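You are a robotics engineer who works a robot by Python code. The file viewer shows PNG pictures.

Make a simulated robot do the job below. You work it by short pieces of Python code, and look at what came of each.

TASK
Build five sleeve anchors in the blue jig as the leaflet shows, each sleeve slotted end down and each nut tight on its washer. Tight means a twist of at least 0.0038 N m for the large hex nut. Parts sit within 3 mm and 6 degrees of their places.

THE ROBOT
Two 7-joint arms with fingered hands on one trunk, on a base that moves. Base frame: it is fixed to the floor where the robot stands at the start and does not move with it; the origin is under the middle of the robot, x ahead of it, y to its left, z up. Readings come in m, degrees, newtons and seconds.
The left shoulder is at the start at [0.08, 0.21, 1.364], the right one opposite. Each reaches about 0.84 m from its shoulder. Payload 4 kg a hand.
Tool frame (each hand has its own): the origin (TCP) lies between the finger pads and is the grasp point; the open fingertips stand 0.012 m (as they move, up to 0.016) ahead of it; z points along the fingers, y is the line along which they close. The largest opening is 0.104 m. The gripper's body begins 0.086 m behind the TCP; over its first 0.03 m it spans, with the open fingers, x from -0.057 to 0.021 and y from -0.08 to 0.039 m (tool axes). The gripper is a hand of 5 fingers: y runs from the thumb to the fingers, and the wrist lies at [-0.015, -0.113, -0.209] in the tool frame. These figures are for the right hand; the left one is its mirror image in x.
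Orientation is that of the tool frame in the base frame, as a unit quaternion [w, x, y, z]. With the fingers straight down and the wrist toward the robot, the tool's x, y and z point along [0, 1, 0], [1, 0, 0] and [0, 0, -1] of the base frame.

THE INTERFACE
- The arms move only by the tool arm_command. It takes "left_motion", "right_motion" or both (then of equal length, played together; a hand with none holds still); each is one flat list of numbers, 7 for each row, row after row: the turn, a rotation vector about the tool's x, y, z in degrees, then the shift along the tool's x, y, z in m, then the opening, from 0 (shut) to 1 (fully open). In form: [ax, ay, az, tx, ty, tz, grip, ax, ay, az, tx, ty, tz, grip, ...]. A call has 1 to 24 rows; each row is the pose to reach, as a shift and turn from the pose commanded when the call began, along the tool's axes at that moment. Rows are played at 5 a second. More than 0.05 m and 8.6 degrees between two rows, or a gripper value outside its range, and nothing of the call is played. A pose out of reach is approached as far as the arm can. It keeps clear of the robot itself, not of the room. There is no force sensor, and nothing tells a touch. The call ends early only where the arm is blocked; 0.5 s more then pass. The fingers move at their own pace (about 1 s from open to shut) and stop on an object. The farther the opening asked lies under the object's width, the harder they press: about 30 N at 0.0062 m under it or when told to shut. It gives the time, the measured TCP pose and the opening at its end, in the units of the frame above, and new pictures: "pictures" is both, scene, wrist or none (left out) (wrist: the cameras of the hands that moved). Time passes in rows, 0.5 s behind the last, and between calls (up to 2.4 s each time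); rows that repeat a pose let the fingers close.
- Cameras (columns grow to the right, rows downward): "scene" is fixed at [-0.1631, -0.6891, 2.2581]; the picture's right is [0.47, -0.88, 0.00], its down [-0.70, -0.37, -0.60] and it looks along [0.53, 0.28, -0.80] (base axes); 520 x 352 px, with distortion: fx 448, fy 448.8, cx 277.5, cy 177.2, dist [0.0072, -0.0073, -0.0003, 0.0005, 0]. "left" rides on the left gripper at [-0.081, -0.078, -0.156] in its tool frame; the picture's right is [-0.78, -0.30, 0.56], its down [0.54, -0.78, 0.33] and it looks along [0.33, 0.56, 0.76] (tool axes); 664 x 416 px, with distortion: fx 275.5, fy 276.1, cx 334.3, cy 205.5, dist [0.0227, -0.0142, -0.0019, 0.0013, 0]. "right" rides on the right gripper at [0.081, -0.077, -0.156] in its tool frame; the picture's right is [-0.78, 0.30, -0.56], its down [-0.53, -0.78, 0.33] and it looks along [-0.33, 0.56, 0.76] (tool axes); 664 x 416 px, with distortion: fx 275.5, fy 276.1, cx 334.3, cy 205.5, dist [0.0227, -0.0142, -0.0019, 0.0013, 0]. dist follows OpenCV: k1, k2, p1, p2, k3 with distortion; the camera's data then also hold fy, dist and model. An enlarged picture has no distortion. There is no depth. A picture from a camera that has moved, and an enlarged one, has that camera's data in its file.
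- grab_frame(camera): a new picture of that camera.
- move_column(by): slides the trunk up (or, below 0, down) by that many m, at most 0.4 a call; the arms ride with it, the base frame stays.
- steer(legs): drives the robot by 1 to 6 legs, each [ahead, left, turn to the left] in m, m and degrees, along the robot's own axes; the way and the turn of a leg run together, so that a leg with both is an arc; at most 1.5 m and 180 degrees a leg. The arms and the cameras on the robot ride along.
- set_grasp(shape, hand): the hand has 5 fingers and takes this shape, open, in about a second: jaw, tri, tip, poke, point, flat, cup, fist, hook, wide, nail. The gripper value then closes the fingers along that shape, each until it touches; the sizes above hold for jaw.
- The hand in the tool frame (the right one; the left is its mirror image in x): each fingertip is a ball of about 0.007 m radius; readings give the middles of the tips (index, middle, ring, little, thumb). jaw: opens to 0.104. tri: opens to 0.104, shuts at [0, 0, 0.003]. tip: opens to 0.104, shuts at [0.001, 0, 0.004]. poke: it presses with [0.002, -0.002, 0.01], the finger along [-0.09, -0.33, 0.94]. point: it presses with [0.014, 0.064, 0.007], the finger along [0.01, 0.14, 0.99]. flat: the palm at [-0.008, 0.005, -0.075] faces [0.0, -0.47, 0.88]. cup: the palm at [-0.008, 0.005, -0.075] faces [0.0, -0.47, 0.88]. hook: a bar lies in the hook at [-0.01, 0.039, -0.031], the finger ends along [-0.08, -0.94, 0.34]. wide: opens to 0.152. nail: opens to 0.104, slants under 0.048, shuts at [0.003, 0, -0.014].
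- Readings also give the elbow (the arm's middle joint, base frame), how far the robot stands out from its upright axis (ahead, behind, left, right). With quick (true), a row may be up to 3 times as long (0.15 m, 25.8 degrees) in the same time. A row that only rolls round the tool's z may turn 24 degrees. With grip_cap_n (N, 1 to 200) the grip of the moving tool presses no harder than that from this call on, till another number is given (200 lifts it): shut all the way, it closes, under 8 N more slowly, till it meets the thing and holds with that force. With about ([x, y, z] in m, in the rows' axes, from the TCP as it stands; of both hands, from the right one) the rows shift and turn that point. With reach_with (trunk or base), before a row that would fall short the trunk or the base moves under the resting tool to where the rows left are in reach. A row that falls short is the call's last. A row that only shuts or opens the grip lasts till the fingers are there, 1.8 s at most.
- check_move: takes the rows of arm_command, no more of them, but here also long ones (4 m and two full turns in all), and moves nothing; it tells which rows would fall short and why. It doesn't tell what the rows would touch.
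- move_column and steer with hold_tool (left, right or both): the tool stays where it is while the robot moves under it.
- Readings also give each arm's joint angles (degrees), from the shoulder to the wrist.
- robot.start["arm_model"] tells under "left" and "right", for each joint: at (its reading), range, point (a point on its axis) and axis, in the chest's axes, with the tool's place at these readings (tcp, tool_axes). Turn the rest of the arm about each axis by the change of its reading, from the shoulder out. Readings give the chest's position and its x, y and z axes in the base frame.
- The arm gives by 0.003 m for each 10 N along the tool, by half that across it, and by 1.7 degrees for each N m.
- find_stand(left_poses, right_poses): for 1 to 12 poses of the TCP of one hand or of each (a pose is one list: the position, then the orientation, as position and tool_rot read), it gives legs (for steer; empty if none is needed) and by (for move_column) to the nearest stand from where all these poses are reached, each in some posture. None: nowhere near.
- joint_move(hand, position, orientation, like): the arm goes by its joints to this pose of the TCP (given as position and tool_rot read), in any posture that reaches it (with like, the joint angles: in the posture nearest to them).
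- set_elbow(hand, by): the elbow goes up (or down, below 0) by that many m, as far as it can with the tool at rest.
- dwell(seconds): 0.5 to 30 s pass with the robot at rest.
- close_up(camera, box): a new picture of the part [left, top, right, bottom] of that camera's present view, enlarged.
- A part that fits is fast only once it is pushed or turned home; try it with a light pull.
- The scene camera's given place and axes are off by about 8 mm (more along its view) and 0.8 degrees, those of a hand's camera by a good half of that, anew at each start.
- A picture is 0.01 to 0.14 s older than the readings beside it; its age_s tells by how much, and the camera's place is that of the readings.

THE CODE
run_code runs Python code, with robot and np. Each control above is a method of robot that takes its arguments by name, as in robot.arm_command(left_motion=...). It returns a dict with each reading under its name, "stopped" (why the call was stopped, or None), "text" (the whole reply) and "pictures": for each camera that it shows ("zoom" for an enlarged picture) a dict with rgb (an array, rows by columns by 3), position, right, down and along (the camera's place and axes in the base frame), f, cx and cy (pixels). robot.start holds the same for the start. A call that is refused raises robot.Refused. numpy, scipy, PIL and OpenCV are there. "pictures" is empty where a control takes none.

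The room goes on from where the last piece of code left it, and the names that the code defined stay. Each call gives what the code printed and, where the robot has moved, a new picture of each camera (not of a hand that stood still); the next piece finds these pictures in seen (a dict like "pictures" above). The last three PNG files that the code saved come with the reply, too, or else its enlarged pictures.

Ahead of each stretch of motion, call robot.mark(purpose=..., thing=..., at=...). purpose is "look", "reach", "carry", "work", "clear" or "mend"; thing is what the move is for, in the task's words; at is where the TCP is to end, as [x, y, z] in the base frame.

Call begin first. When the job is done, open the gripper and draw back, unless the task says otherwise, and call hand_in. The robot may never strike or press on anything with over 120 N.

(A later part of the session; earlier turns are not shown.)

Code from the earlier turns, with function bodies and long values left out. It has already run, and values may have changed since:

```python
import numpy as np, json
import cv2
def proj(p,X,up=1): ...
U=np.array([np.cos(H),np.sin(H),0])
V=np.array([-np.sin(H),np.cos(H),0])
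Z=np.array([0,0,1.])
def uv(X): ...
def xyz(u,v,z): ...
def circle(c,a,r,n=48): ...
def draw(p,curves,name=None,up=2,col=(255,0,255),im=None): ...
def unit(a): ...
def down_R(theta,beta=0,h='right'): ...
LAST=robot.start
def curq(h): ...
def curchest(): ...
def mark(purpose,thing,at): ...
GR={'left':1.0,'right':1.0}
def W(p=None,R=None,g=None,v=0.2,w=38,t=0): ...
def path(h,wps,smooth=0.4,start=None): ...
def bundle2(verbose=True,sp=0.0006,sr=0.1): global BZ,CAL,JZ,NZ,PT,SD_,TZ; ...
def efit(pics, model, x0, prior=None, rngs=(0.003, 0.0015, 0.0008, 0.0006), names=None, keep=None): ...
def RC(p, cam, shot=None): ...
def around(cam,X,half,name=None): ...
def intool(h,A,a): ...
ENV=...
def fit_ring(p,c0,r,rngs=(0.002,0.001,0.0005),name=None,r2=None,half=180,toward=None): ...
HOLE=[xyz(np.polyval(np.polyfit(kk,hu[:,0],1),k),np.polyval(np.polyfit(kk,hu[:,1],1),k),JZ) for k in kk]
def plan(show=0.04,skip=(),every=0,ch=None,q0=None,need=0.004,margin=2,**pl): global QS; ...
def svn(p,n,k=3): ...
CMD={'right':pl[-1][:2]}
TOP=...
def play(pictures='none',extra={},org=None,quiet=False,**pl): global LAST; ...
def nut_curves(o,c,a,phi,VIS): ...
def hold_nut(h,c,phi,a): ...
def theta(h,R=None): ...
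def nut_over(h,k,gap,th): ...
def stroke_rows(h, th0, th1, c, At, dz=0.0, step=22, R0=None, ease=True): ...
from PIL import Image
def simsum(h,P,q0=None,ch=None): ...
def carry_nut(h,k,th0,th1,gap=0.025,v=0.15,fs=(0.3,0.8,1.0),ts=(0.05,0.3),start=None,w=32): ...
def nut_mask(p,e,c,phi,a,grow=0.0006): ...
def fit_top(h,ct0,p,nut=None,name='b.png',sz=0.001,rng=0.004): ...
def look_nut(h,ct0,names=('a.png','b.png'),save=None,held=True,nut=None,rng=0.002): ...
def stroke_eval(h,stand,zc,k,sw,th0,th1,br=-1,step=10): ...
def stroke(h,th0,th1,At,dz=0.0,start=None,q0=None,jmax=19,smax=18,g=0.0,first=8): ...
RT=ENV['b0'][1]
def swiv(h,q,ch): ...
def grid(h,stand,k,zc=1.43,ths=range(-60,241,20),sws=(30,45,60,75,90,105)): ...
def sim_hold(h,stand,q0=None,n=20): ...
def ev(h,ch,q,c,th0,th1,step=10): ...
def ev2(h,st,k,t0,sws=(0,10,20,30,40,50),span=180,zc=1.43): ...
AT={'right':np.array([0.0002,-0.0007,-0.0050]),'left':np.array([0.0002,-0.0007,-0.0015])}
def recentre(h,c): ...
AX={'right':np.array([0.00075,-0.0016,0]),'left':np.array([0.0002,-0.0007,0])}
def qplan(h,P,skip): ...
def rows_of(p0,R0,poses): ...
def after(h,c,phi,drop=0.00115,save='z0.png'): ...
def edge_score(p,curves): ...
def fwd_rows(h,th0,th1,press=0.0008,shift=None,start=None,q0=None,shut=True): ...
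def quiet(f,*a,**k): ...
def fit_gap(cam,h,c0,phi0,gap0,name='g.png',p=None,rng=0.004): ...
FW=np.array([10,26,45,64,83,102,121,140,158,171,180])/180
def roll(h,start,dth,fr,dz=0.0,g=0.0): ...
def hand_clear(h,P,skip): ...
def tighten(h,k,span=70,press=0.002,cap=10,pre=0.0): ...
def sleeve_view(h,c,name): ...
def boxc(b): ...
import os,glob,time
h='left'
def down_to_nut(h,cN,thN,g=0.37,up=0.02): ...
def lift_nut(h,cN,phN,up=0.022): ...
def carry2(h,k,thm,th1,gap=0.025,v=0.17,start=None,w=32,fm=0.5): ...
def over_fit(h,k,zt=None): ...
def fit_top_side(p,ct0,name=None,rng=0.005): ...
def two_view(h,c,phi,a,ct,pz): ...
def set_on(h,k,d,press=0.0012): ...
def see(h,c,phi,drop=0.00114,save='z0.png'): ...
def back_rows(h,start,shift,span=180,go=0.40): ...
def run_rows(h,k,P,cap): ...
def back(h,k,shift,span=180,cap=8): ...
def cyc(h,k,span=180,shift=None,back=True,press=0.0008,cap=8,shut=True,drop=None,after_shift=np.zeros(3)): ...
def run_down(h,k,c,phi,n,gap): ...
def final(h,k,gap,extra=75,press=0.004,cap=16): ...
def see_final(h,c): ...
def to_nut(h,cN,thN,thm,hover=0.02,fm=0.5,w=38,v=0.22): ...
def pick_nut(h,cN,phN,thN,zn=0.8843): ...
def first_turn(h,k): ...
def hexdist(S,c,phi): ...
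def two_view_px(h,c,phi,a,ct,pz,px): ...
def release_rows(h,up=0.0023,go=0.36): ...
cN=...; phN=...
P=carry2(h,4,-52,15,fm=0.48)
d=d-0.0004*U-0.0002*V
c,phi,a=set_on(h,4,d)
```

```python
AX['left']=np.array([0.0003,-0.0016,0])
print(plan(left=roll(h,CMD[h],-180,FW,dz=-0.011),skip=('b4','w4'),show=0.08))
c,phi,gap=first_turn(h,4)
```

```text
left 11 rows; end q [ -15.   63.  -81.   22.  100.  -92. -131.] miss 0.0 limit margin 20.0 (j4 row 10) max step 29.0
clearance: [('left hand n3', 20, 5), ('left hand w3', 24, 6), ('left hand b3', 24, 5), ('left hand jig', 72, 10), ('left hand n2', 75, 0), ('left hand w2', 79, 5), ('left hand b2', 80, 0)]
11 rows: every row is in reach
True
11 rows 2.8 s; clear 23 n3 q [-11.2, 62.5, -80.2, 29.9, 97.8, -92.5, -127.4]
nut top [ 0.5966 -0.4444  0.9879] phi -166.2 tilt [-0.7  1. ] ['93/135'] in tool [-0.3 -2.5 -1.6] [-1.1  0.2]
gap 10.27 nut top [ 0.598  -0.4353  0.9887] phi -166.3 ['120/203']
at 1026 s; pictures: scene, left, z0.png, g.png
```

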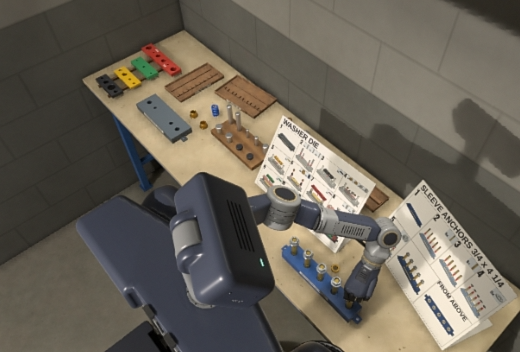

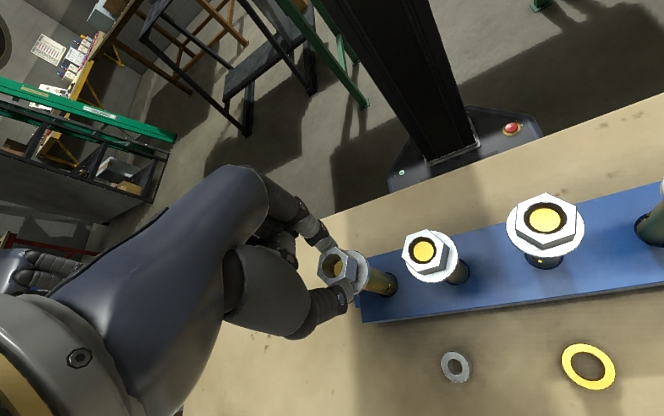

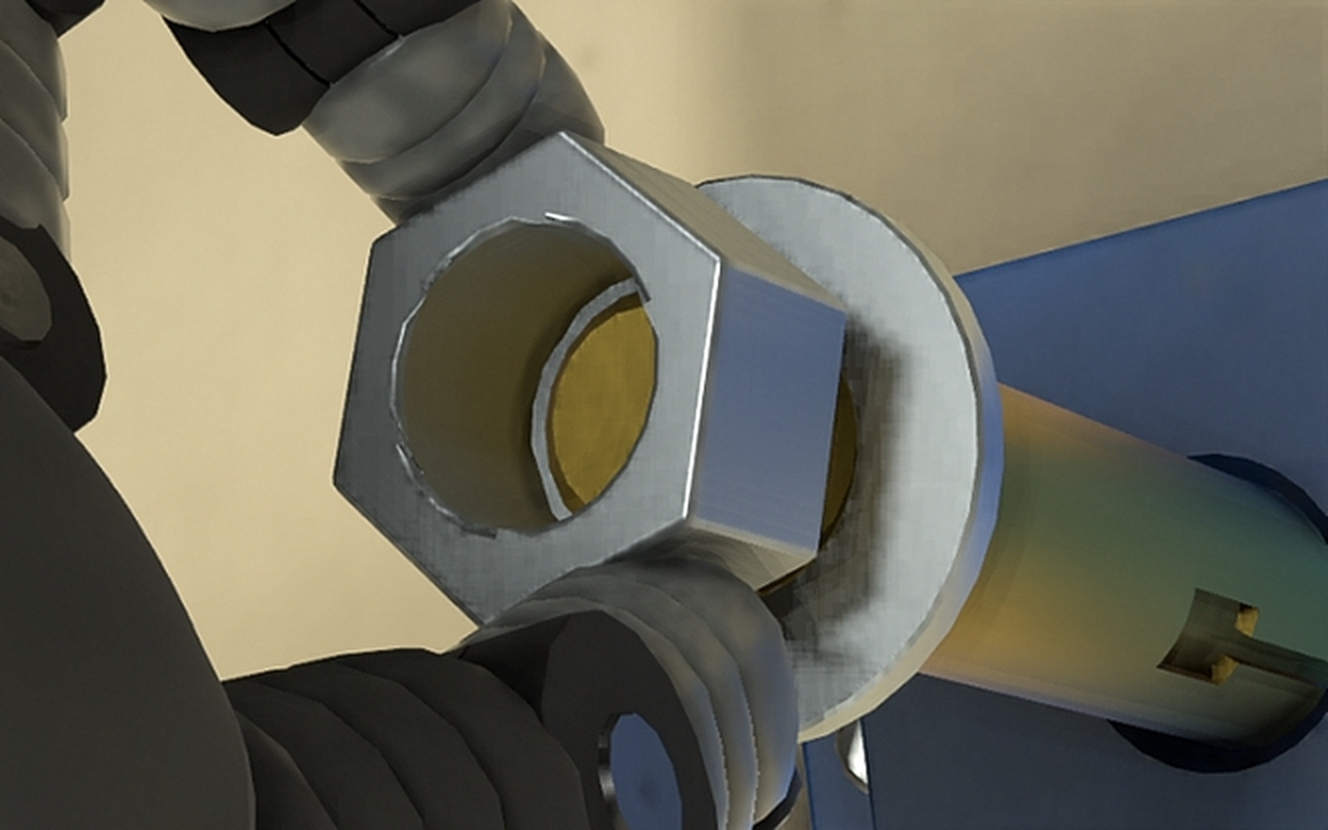

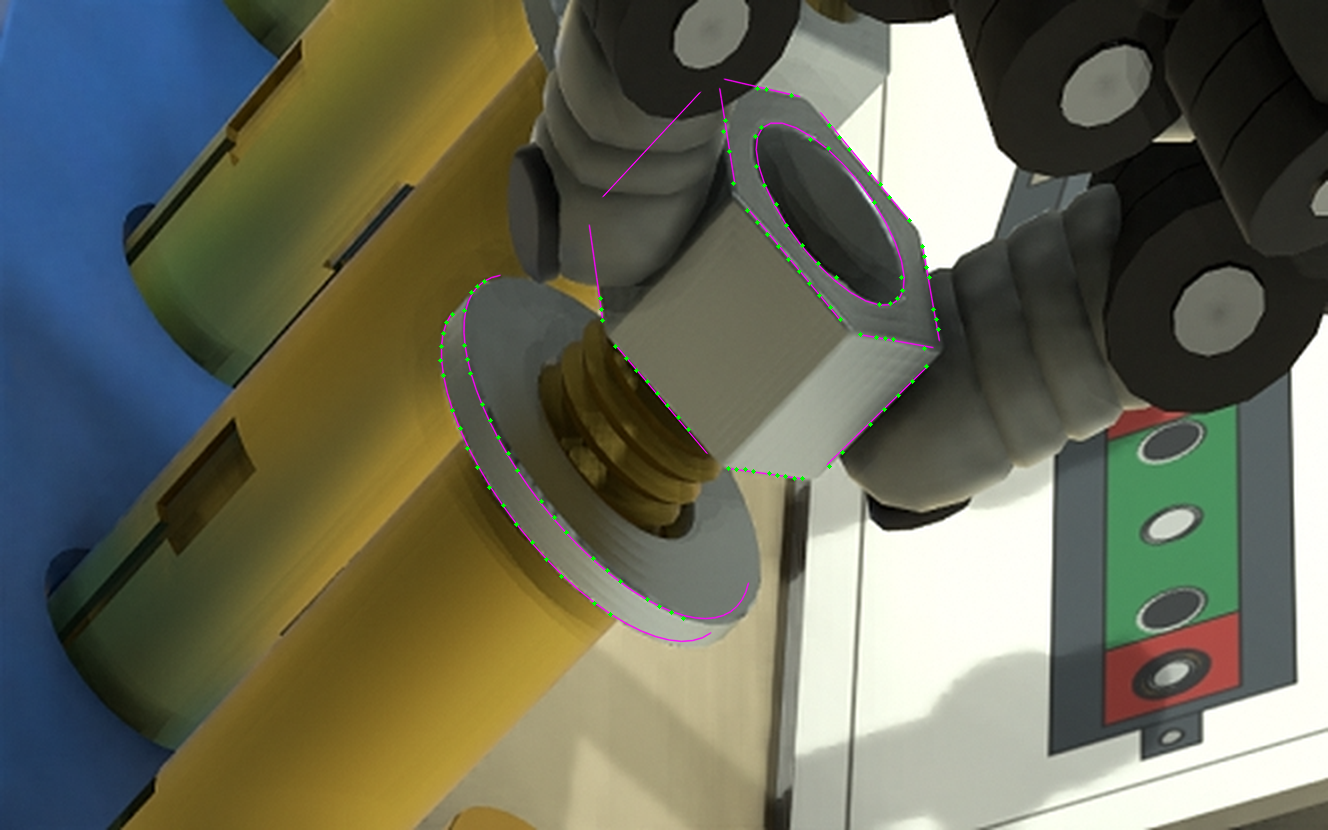

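```python
up=(AT[h]-intool(h,c,Z)[0])[2]+0.0003
if back(h,4,up*Z-0.0014*down_R(15)[:,1]):
    AX['left']=np.array([0.0004,-0.0004,0])
    c,phi=see(h,c,phi,drop=0)
    if np.linalg.norm(recentre(h,c))<0.0025: c,phi,gap=run_down(h,4,c,phi,8,0.0101)
```

```text
10 rows 4.2 s; clear 15 n3 q [-2.8, 29.0, -67.3, 81.5, -10.1, -89.0, 82.8]
   nut in tool [ 0.5 -0.5 -0.7] flat -1.2 top [ 0.5951 -0.4458  0.9871]
22 rows 7.0 s; clear 13 n3 q [-2.2, 28.8, -68.1, 81.7, -10.5, -88.5, 83.2]
   nut in tool [ 0.4 -1.   0.3] flat -2.1 top [ 0.5936 -0.4447  0.9856]
   gap 9.12
22 rows 6.4 s; clear 12 n3 q [-2.5, 28.6, -67.5, 81.3, -10.7, -88.4, 83.0]
   nut in tool [ 0.9 -1.2 -0.9] flat -1.8 top [ 0.5944 -0.4451  0.9866]
   gap 7.89
22 rows 6.4 s; clear 11 n3 q [-2.0, 29.2, -68.6, 81.0, -9.8, -88.1, 83.7]
   nut in tool [ 2.2 -1.3 -0.9] flat -1.1 top [ 0.5959 -0.4452  0.9838]
   gap 6.76
22 rows 6.6 s; clear 10 n3 q [-2.2, 28.7, -67.9, 81.1, -10.3, -88.1, 83.2]
   nut in tool [ 0.4 -1.5 -1.1] flat -1.8 top [ 0.596  -0.4437  0.983 ]
   gap 5.58
22 rows 6.8 s; clear 10 n3 q [-2.6, 28.0, -67.0, 80.9, -11.1, -87.6, 82.6]
   nut in tool [ 0.2 -0.5 -0.4] flat -1.3 top [ 0.5946 -0.4439  0.9823]
   gap 4.41
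22 rows 6.6 s; clear 9 n3 q [-1.7, 29.1, -69.8, 80.9, -10.1, -88.0, 84.5]
   nut in tool [ 0.3 -0.1 -0.6] flat -1.0 top [ 0.5941 -0.4445  0.981 ]
   gap 3.34
22 rows 6.2 s; clear 9 n3 q [-1.7, 28.0, -68.4, 81.0, -11.0, -87.2, 83.6]
   nut in tool [ 0.1 -0.3 -0.6] flat -1.4 top [ 0.5954 -0.4443  0.9787]
   gap 2.08
22 rows 6.8 s; clear 8 n3 q [-2.5, 27.8, -67.3, 80.5, -11.2, -87.2, 83.0]
   nut in tool [ 0.3  0.4 -0.1] flat 0.4 top [ 0.5951 -0.4441  0.9782]
   gap 0.8
at 1083 s; pictures: scene, left, z0.png, g.png
```

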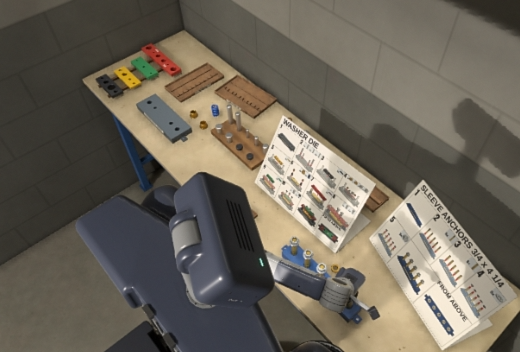

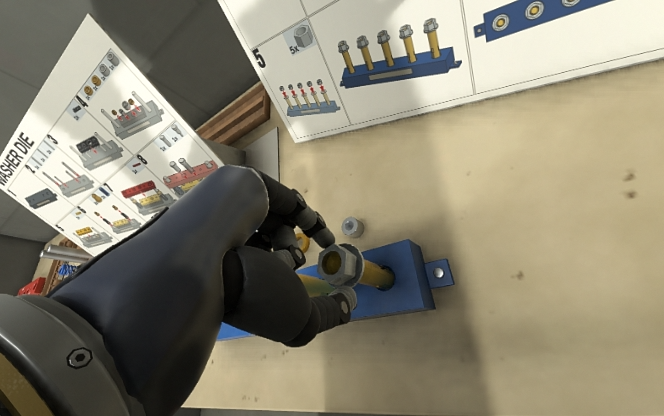

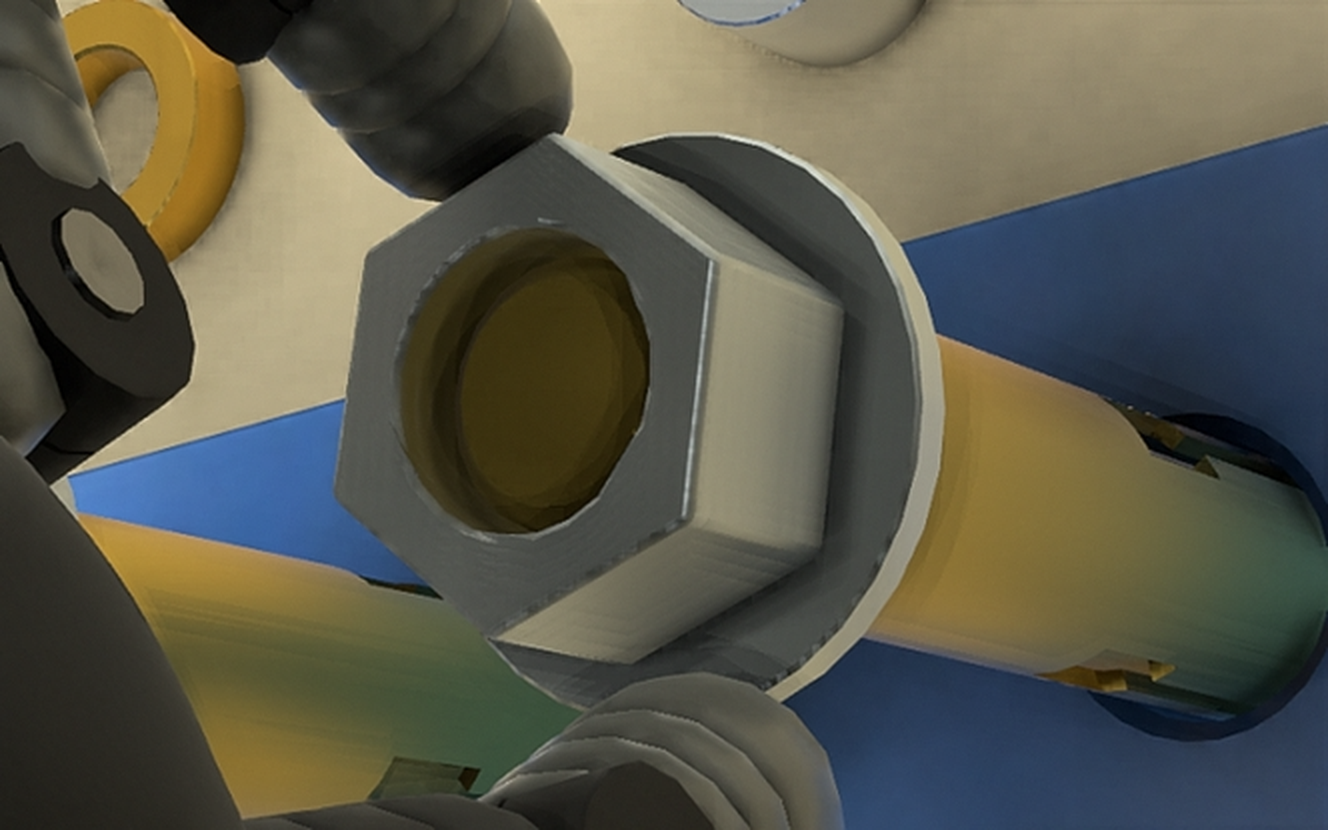

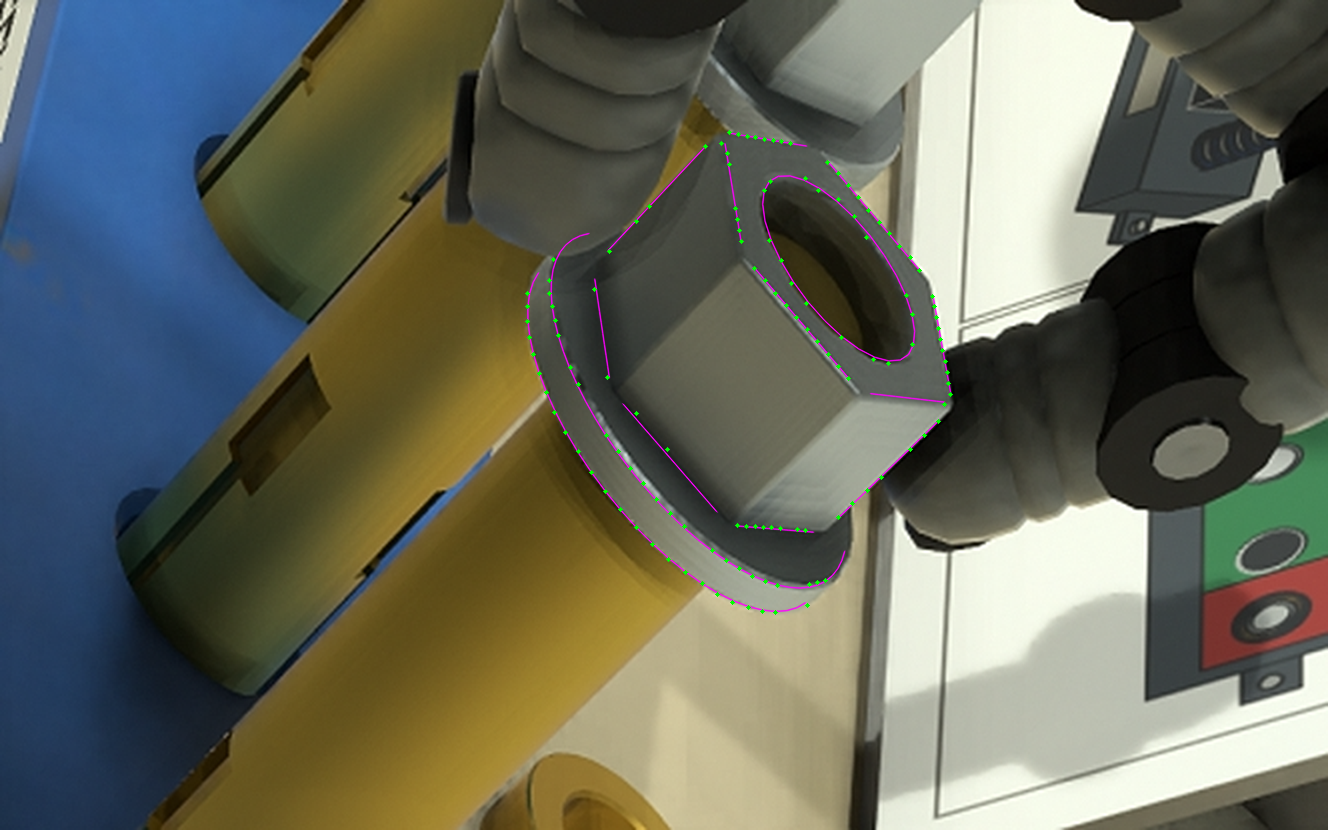

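```python
r0=robot.grab_frame(camera='left'); print(r0['text'][:300])
print('last time',LAST['time_s'],'theta',round(theta(h),1),'cmd theta',round(theta(h,CMD[h][1]),1),'g',GR,'gap',gap)
c,phi=see(h,c,phi,drop=0); gap=fit_gap('right',h,c,phi,0.0006,rng=0.006)
```

```text
taken
last time 1082.6 theta 14.5 cmd theta 15.0 g {'left': 0.32, 'right': 0.36} gap 0.0007974293170211855
   nut in tool [ 0.4  0.4 -0.1] flat 0.4 top [ 0.5951 -0.4441  0.9782]
gap 0.76 nut top [ 0.5981 -0.4417  0.9795] phi -165.2 ['133/203']
at 1083 s; pictures: z0.png, g.png
```

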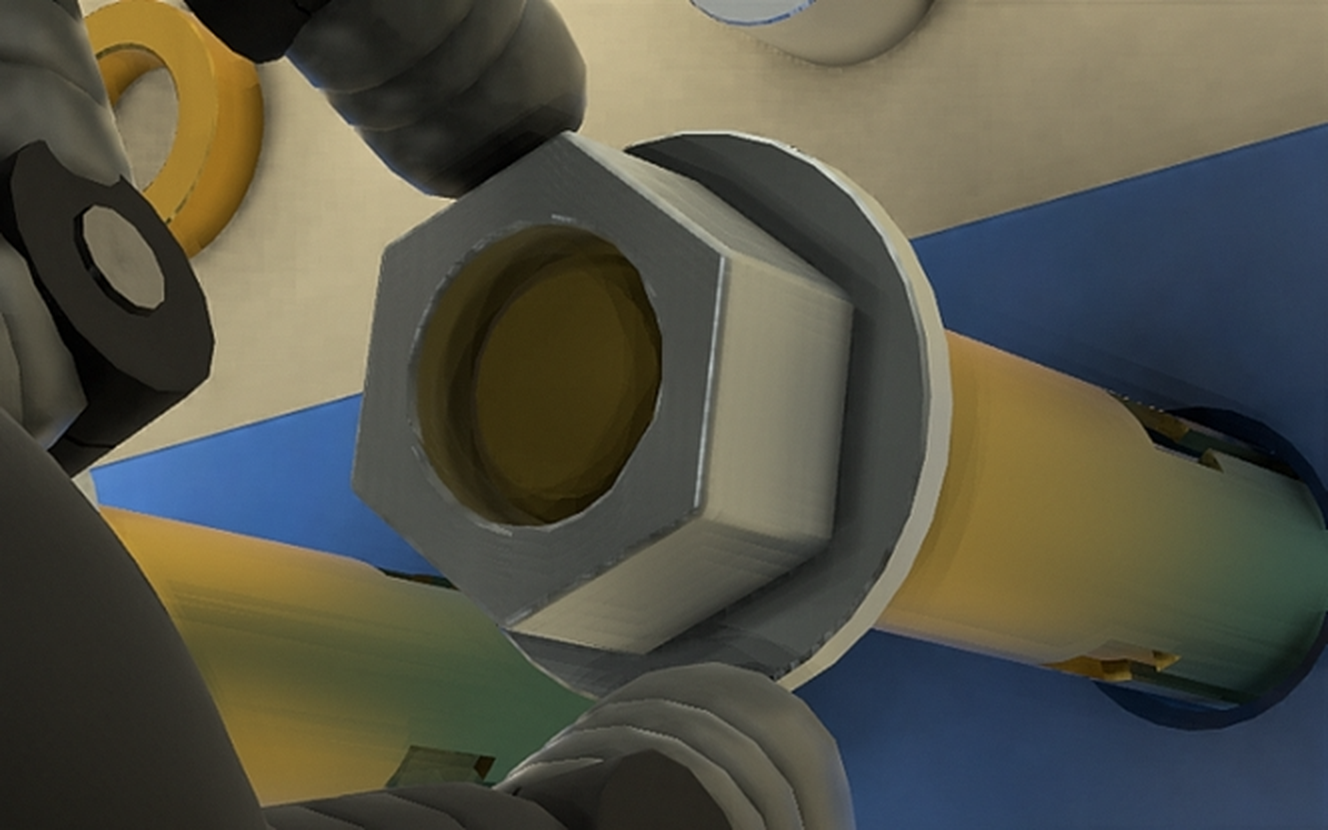

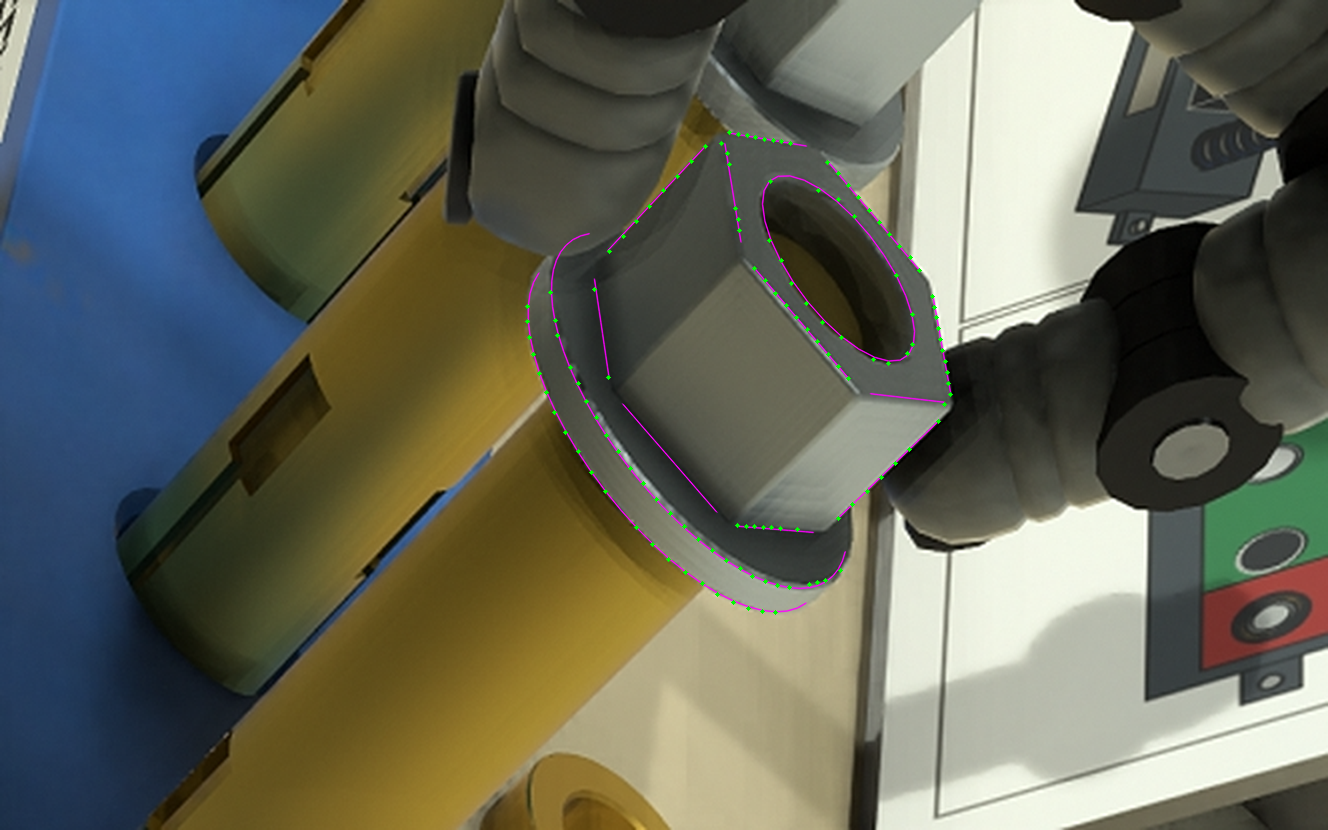

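```python
pl_=RC(around('right',[c,c-0.085*Z],0.02),'right'); svn(pl_,'z0.png',2)
mark('work','hex nut',CMD[h][0]-0.004*Z)
if final(h,4,0.00045,extra=70): c,phi=see_final(h,c)
```

```text
span 141
11 rows 3.5 s; clear 15 n3 q [7.9, 56.5, -85.1, 51.9, 99.0, -69.9, -91.7]
[[0.0001, 0.0147, 0.0029], [0.008, -0.0021, -0.0593], [0.0259, -0.0049, -0.0653], [0.0365, -0.005, -0.0712], [-0.0026, -0.016, 0.0021]] w 0.0208 yield mm 2.3
   nut in tool [-1.5 -0.6 -1.7] flat 11.3 top [ 0.5945 -0.4444  0.9786]
at 1086 s; pictures: scene, left, z0.png, z1.png, z2.png
```

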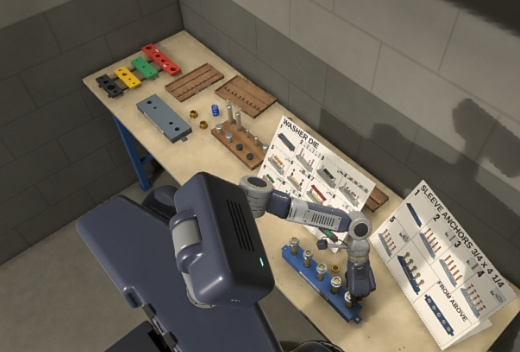

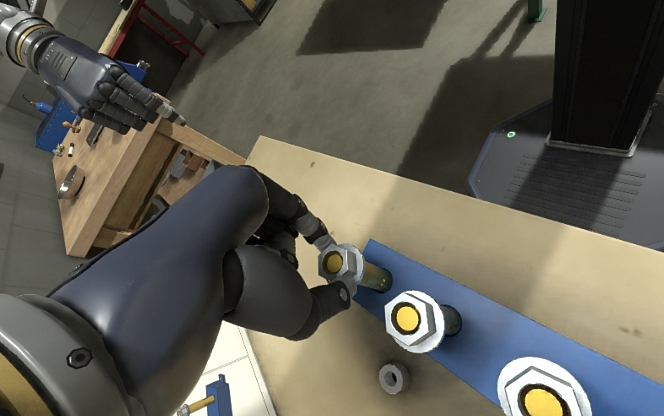

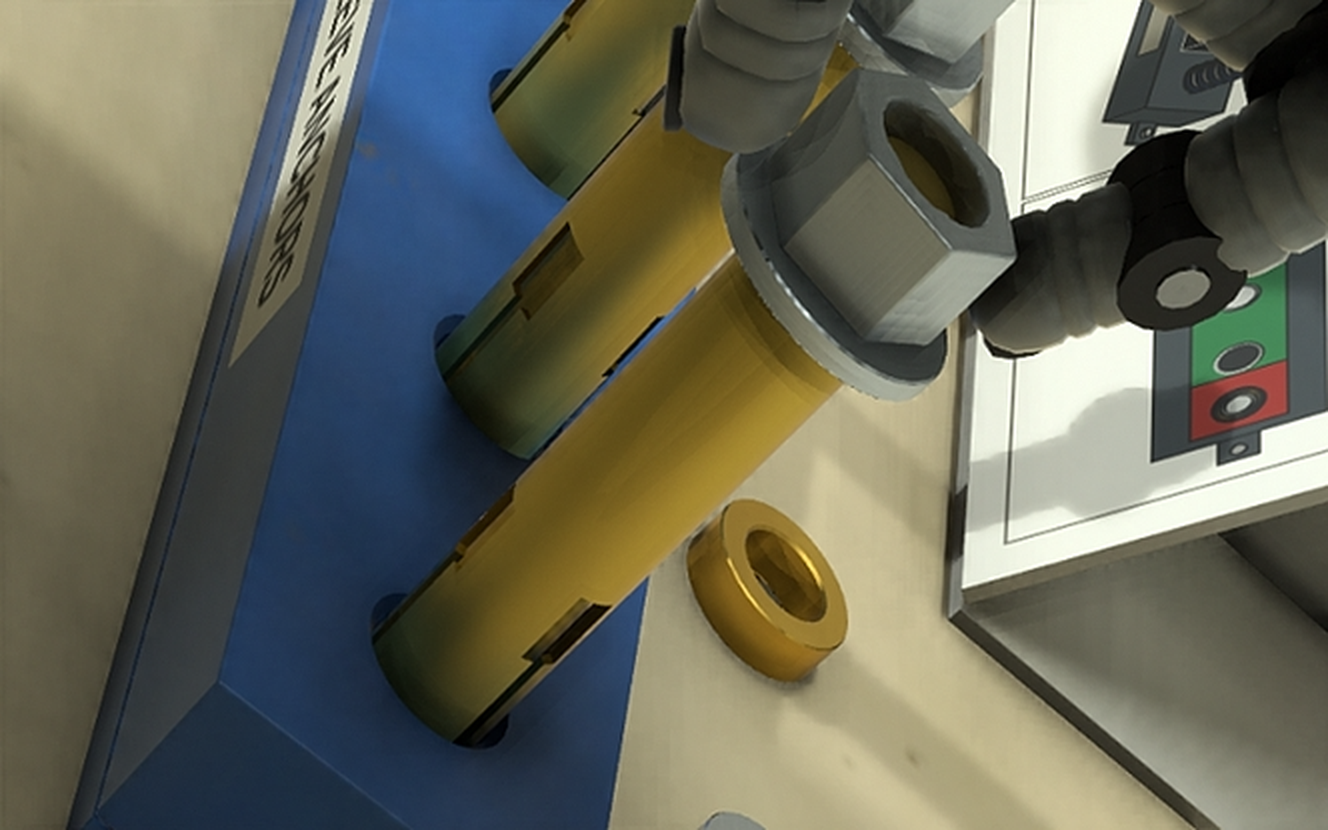

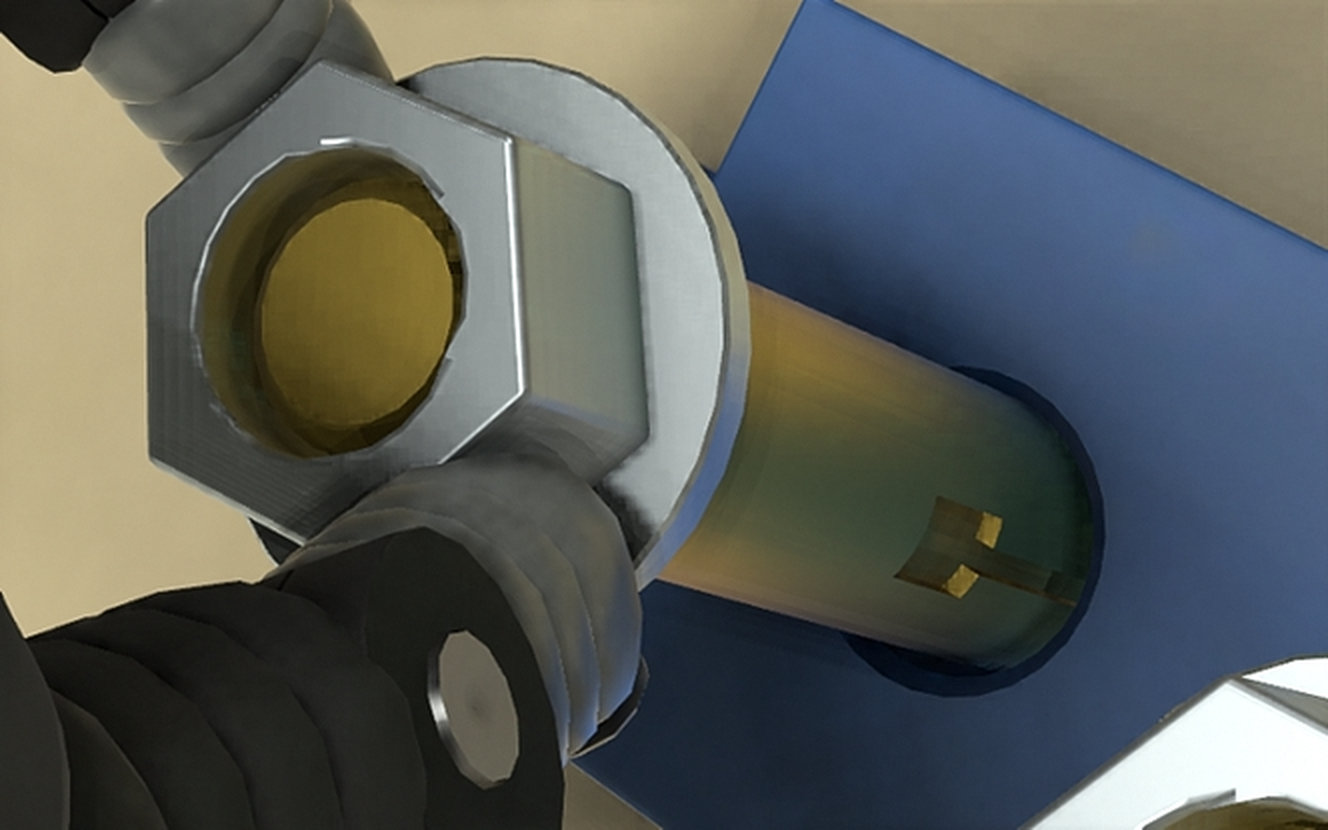

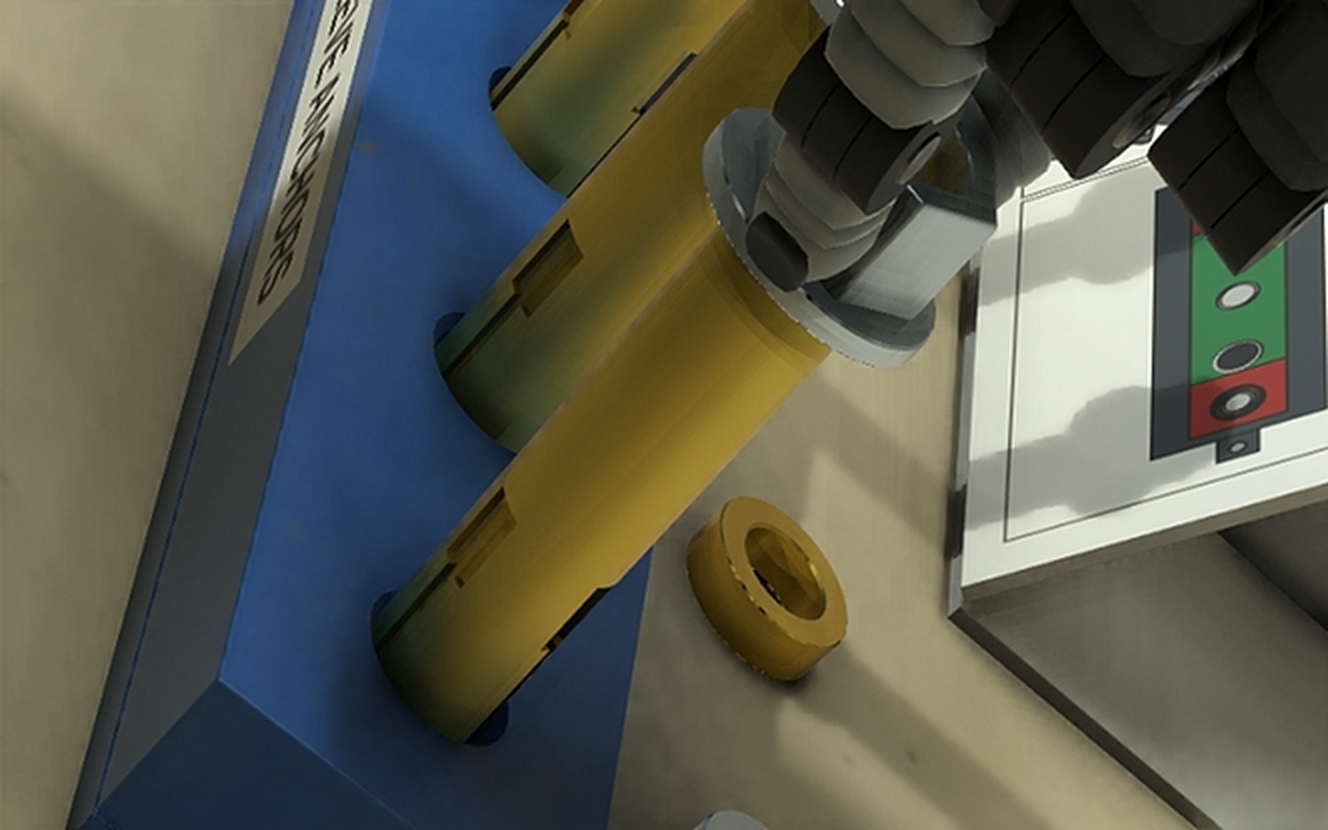

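```python
ENV['n4']=(np.r_[HOLE[4][:2],0.973],RT,np.array([0.0135,0.0135,0.007]))
Rl=release_rows('left'); p=Rl[-1][0]; END=xyz(0.52,-0.07,1.04)
PL=Rl+path('left',[W(p+0.045*Z,v=0.1),W(p+0.065*Z+0.06*V-0.02*U,down_R(-115),g=0.6,v=0.2),W(END,down_R(-85),g=1.0,v=0.22)],start=Rl[-1],smooth=0.5)
pr,Rr=CMD['right']; n=len(PL); PR=[(pr,Rr,float(np.clip(0.36+(i-4)*0.16,0.36,1.0))) for i in range(n)]
if plan(left=PL,right=PR,skip=('b4','w4','n4')):
    mark('clear','hex nut',END); r=play(left=PL,right=PR,org=CMD)
    pl_=RC(around('left',[xyz(0.596,-0.2,0.98),xyz(0.596,-0.45,0.98),xyz(0.596,-0.2,0.895),xyz(0.596,-0.45,0.895)],0.03),'left'); svn(pl_,'z0.png',2)
    pr_=RC(around('right',[xyz(0.596,-0.2,0.98),xyz(0.596,-0.45,0.98),xyz(0.596,-0.45,0.895)],0.03),'right'); svn(pr_,'z1.png',2)
    ps_=RC(around('scene',[xyz(0.596,-0.2,0.98),xyz(0.596,-0.45,0.98),xyz(0.596,-0.2,0.895),xyz(0.596,-0.45,0.895)],0.04),'scene'); svn(ps_,'z2.png',2)
```

```text
left 16 rows; end q [ 89.  60. -98.  87.  98. -79. -90.] miss 0.0 limit margin 18.0 (j1 row 15) max step 10.0
right 16 rows; end q [  83.   51.  -79.   66.   86.  -90. -103.] miss 0.0 limit margin 24.0 (j1 row 0) max step 2.0
clearance: [('left hand n3', 15, 1), ('left hand w3', 17, 1), ('left hand b3', 20, 1)]
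16 rows: every row is in reach
left at [ 0.5197 -0.0677  1.0415] off mm [-0.3  2.3  1.5] raw off [-1.3  1.7  0.6] deg 0.68 w 0.0967 q [89.4, 60.6, -97.5, 87.3, 97.8, -79.9, -89.5] elbow [0.226 0.07  1.283]
right at [ 0.537  -0.8062  1.0002] off mm [-0.9  1.3  0.7] raw off [-0.8  2.6  2.4] deg 0.36 w 0.0989 q [84.2, 50.5, -79.8, 67.4, 86.0, -90.4, -102.2] elbow [ 0.249 -0.84   1.231]
at 1094 s; pictures: scene, right, left, z0.png, z1.png, z2.png
```

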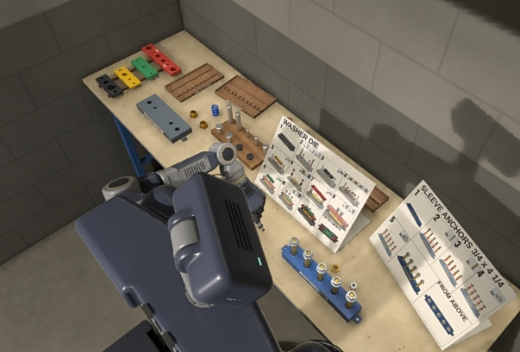

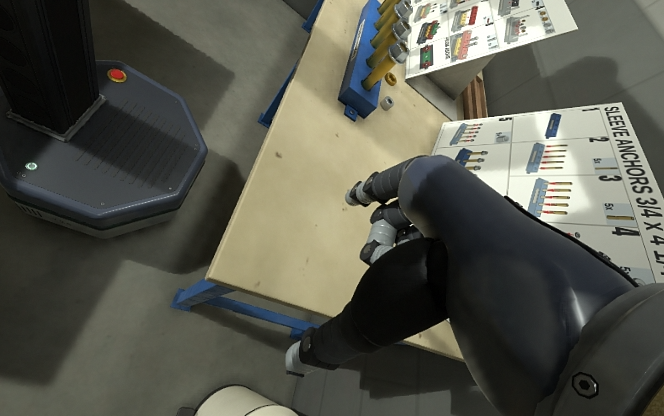

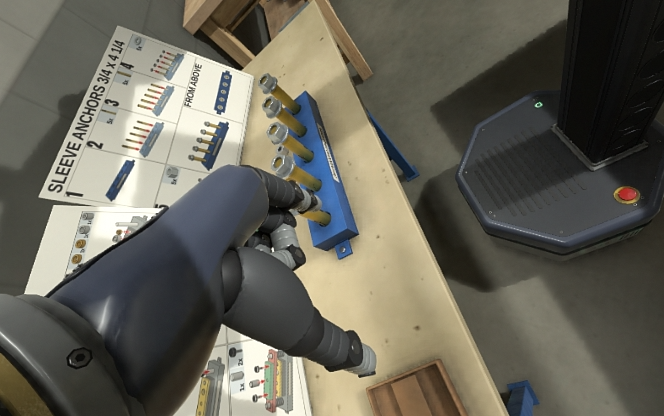

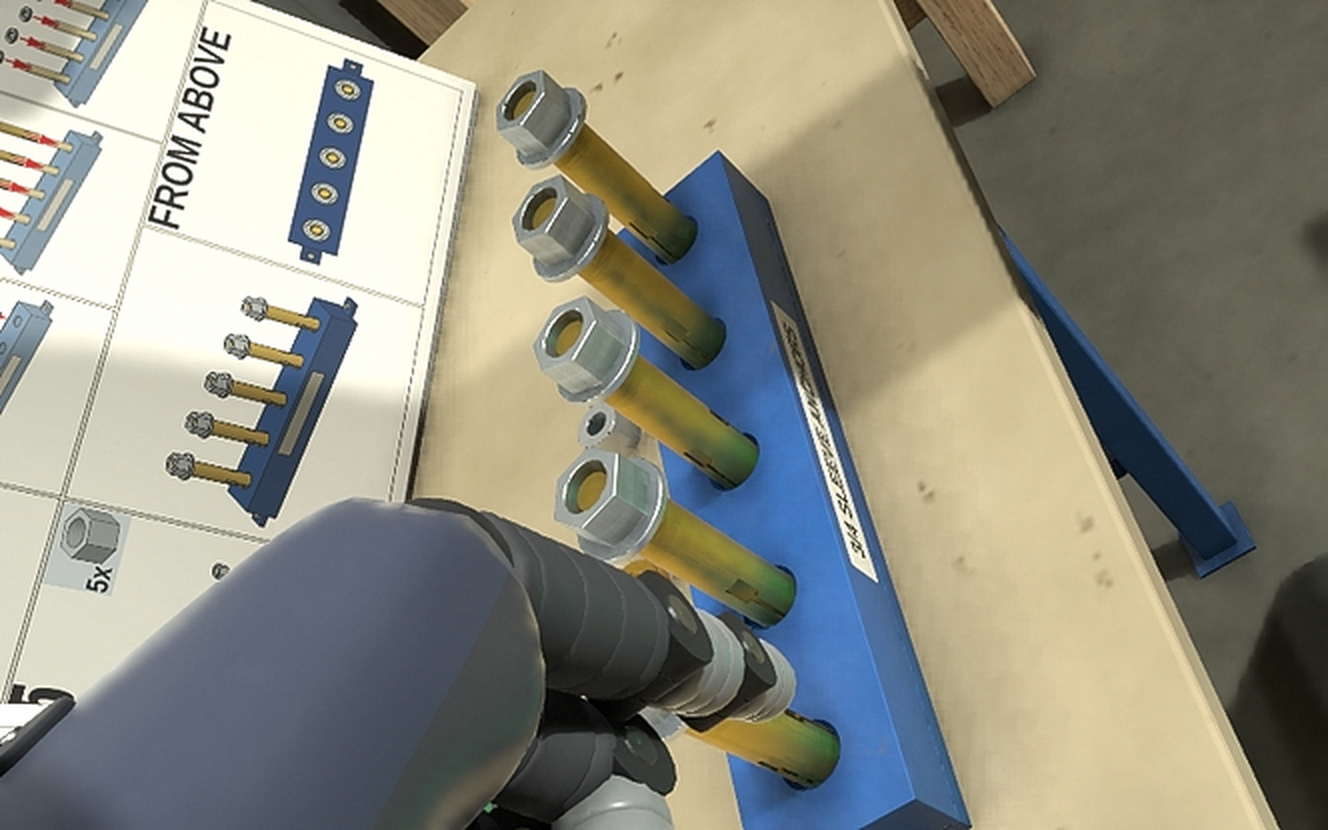

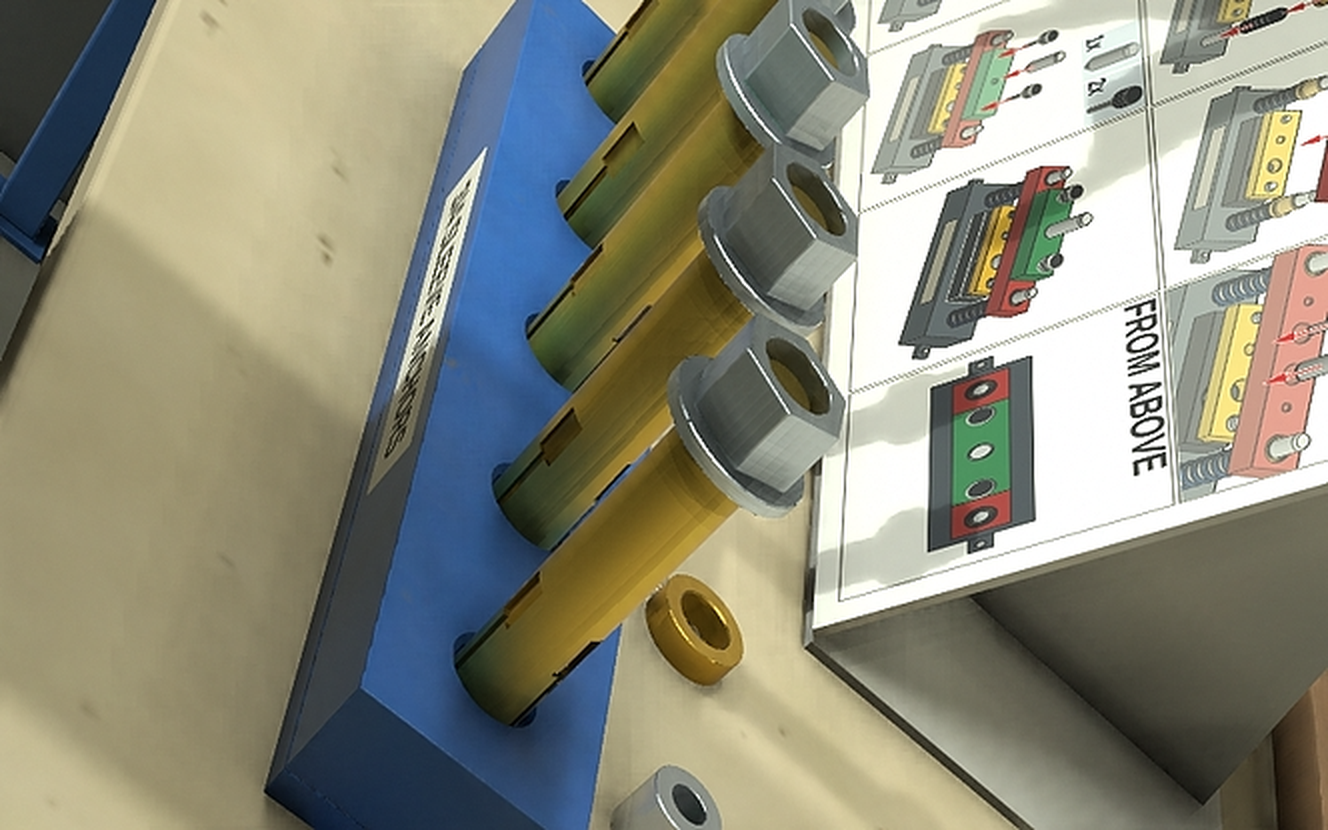

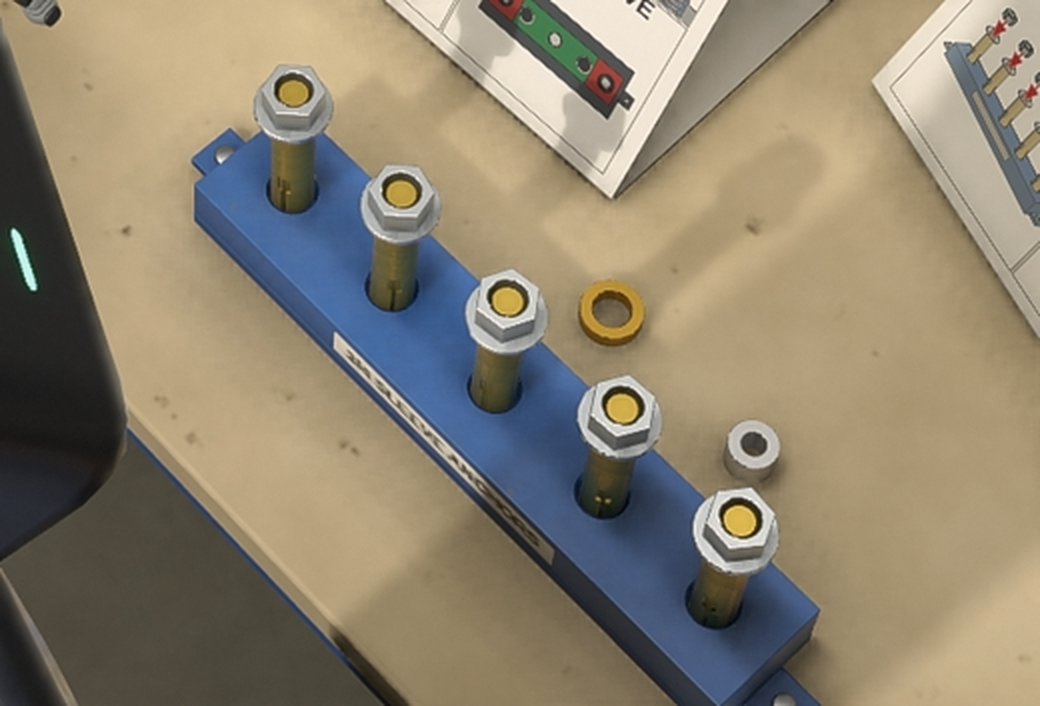

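```python
def fit_hole(p,c0,rng=0.003):
    o=np.array(p['position']); d=unit(np.r_[(o-c0)[:2],0]); a0=np.arctan2(d[1],d[0])
    t=a0+np.radians(np.linspace(-115,115,30)); arc_=np.c_[np.cos(t),np.sin(t),0*t]
    m=lambda x,p,k:[c0+np.r_[x[:2],0]+(0.0112+x[2])*arc_]
    x,info,sd=efit([p],m,np.zeros(3),prior=lambda x:np.r_[x[2]/0.0006],rngs=(0.0015,0.0009,0.0006)); return c0+np.r_[x[:2],0],0.0112+x[2],info
ims=[]
for k_ in range(5):
    top=np.r_[HOLE[k_][:2],0.9797]; pk=RC(around('scene',[HOLE[k_],top],0.02),'scene')
    ck,info=fit_ring(pk,top-0.0028*Z,0.0062,rngs=(0.002,0.001,0.0006),name=None)
    hc,hr,hi_=fit_hole(pk,np.r_[HOLE[k_][:2],JZ])
    print(k_,'tip - stored hole mm',(uv(ck-HOLE[k_])*1000)[:2].round(1),info,'| hole seen at',(uv(hc-HOLE[k_])*1000)[:2].round(1),'r',round(hr*1000,1),hi_,'| tip - seen hole',(uv(ck-hc)*1000)[:2].round(1))
    im=draw(pk,[circle(np.r_[HOLE[k_][:2],ck[2]],Z,0.0062),circle(hc,Z,hr)],up=1); q=proj(pk,np.array([top,HOLE[k_]])); cx=int(q[:,0].mean()); w_=int(0.022*pk['f']/((top-pk['position'])@pk['along']))
    ims.append(cv2.resize(im[:,max(0,cx-w_):cx+w_],(300,640)))
Image.fromarray(np.hstack(ims)).save('a.png')
A0=robot.start['pictures']['scene']['rgb']; A2=robot.grab_frame(camera='scene')['pictures']['scene']['rgb']
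Image.fromarray(np.hstack([A0,A2])).resize((2080,704),Image.LANCZOS).save('b.png')
for k_ in (1,2,3,4):
    top=np.r_[TOP[k_][:2],0.978]; p_=RC(around('left',[top,top-0.02*Z],0.022),'left'); ims.append(None)
    svn(p_,f'n{k_}.tmp.jpg',1)
Image.fromarray(np.vstack([np.hstack([cv2.resize(np.array(Image.open(f'n{k_}.tmp.jpg')),(664,415)) for k_ in ks]) for ks in ((1,2),(3,4))])).save('c.png')
```

```text
0 tip - stored hole mm [0.3 2.1] ['30/48'] | hole seen at [ 0.1 -0. ] r 11.5 ['28/30'] | tip - seen hole [0.2 2.1]
1 tip - stored hole mm [1.2 0.8] ['29/48'] | hole seen at [ 0.1 -0. ] r 11.5 ['30/30'] | tip - seen hole [1.1 0.8]
2 tip - stored hole mm [-0.5  0.2] ['31/48'] | hole seen at [0.1 0. ] r 11.5 ['27/30'] | tip - seen hole [-0.6  0.2]
3 tip - stored hole mm [ 0.4 -0. ] ['38/48'] | hole seen at [0.2 0.1] r 11.5 ['29/30'] | tip - seen hole [ 0.2 -0.1]
4 tip - stored hole mm [0.6 0. ] ['44/48'] | hole seen at [0.2 0.1] r 11.5 ['26/30'] | tip - seen hole [ 0.4 -0.1]
at 1099 s; pictures: a.png, c.png
```

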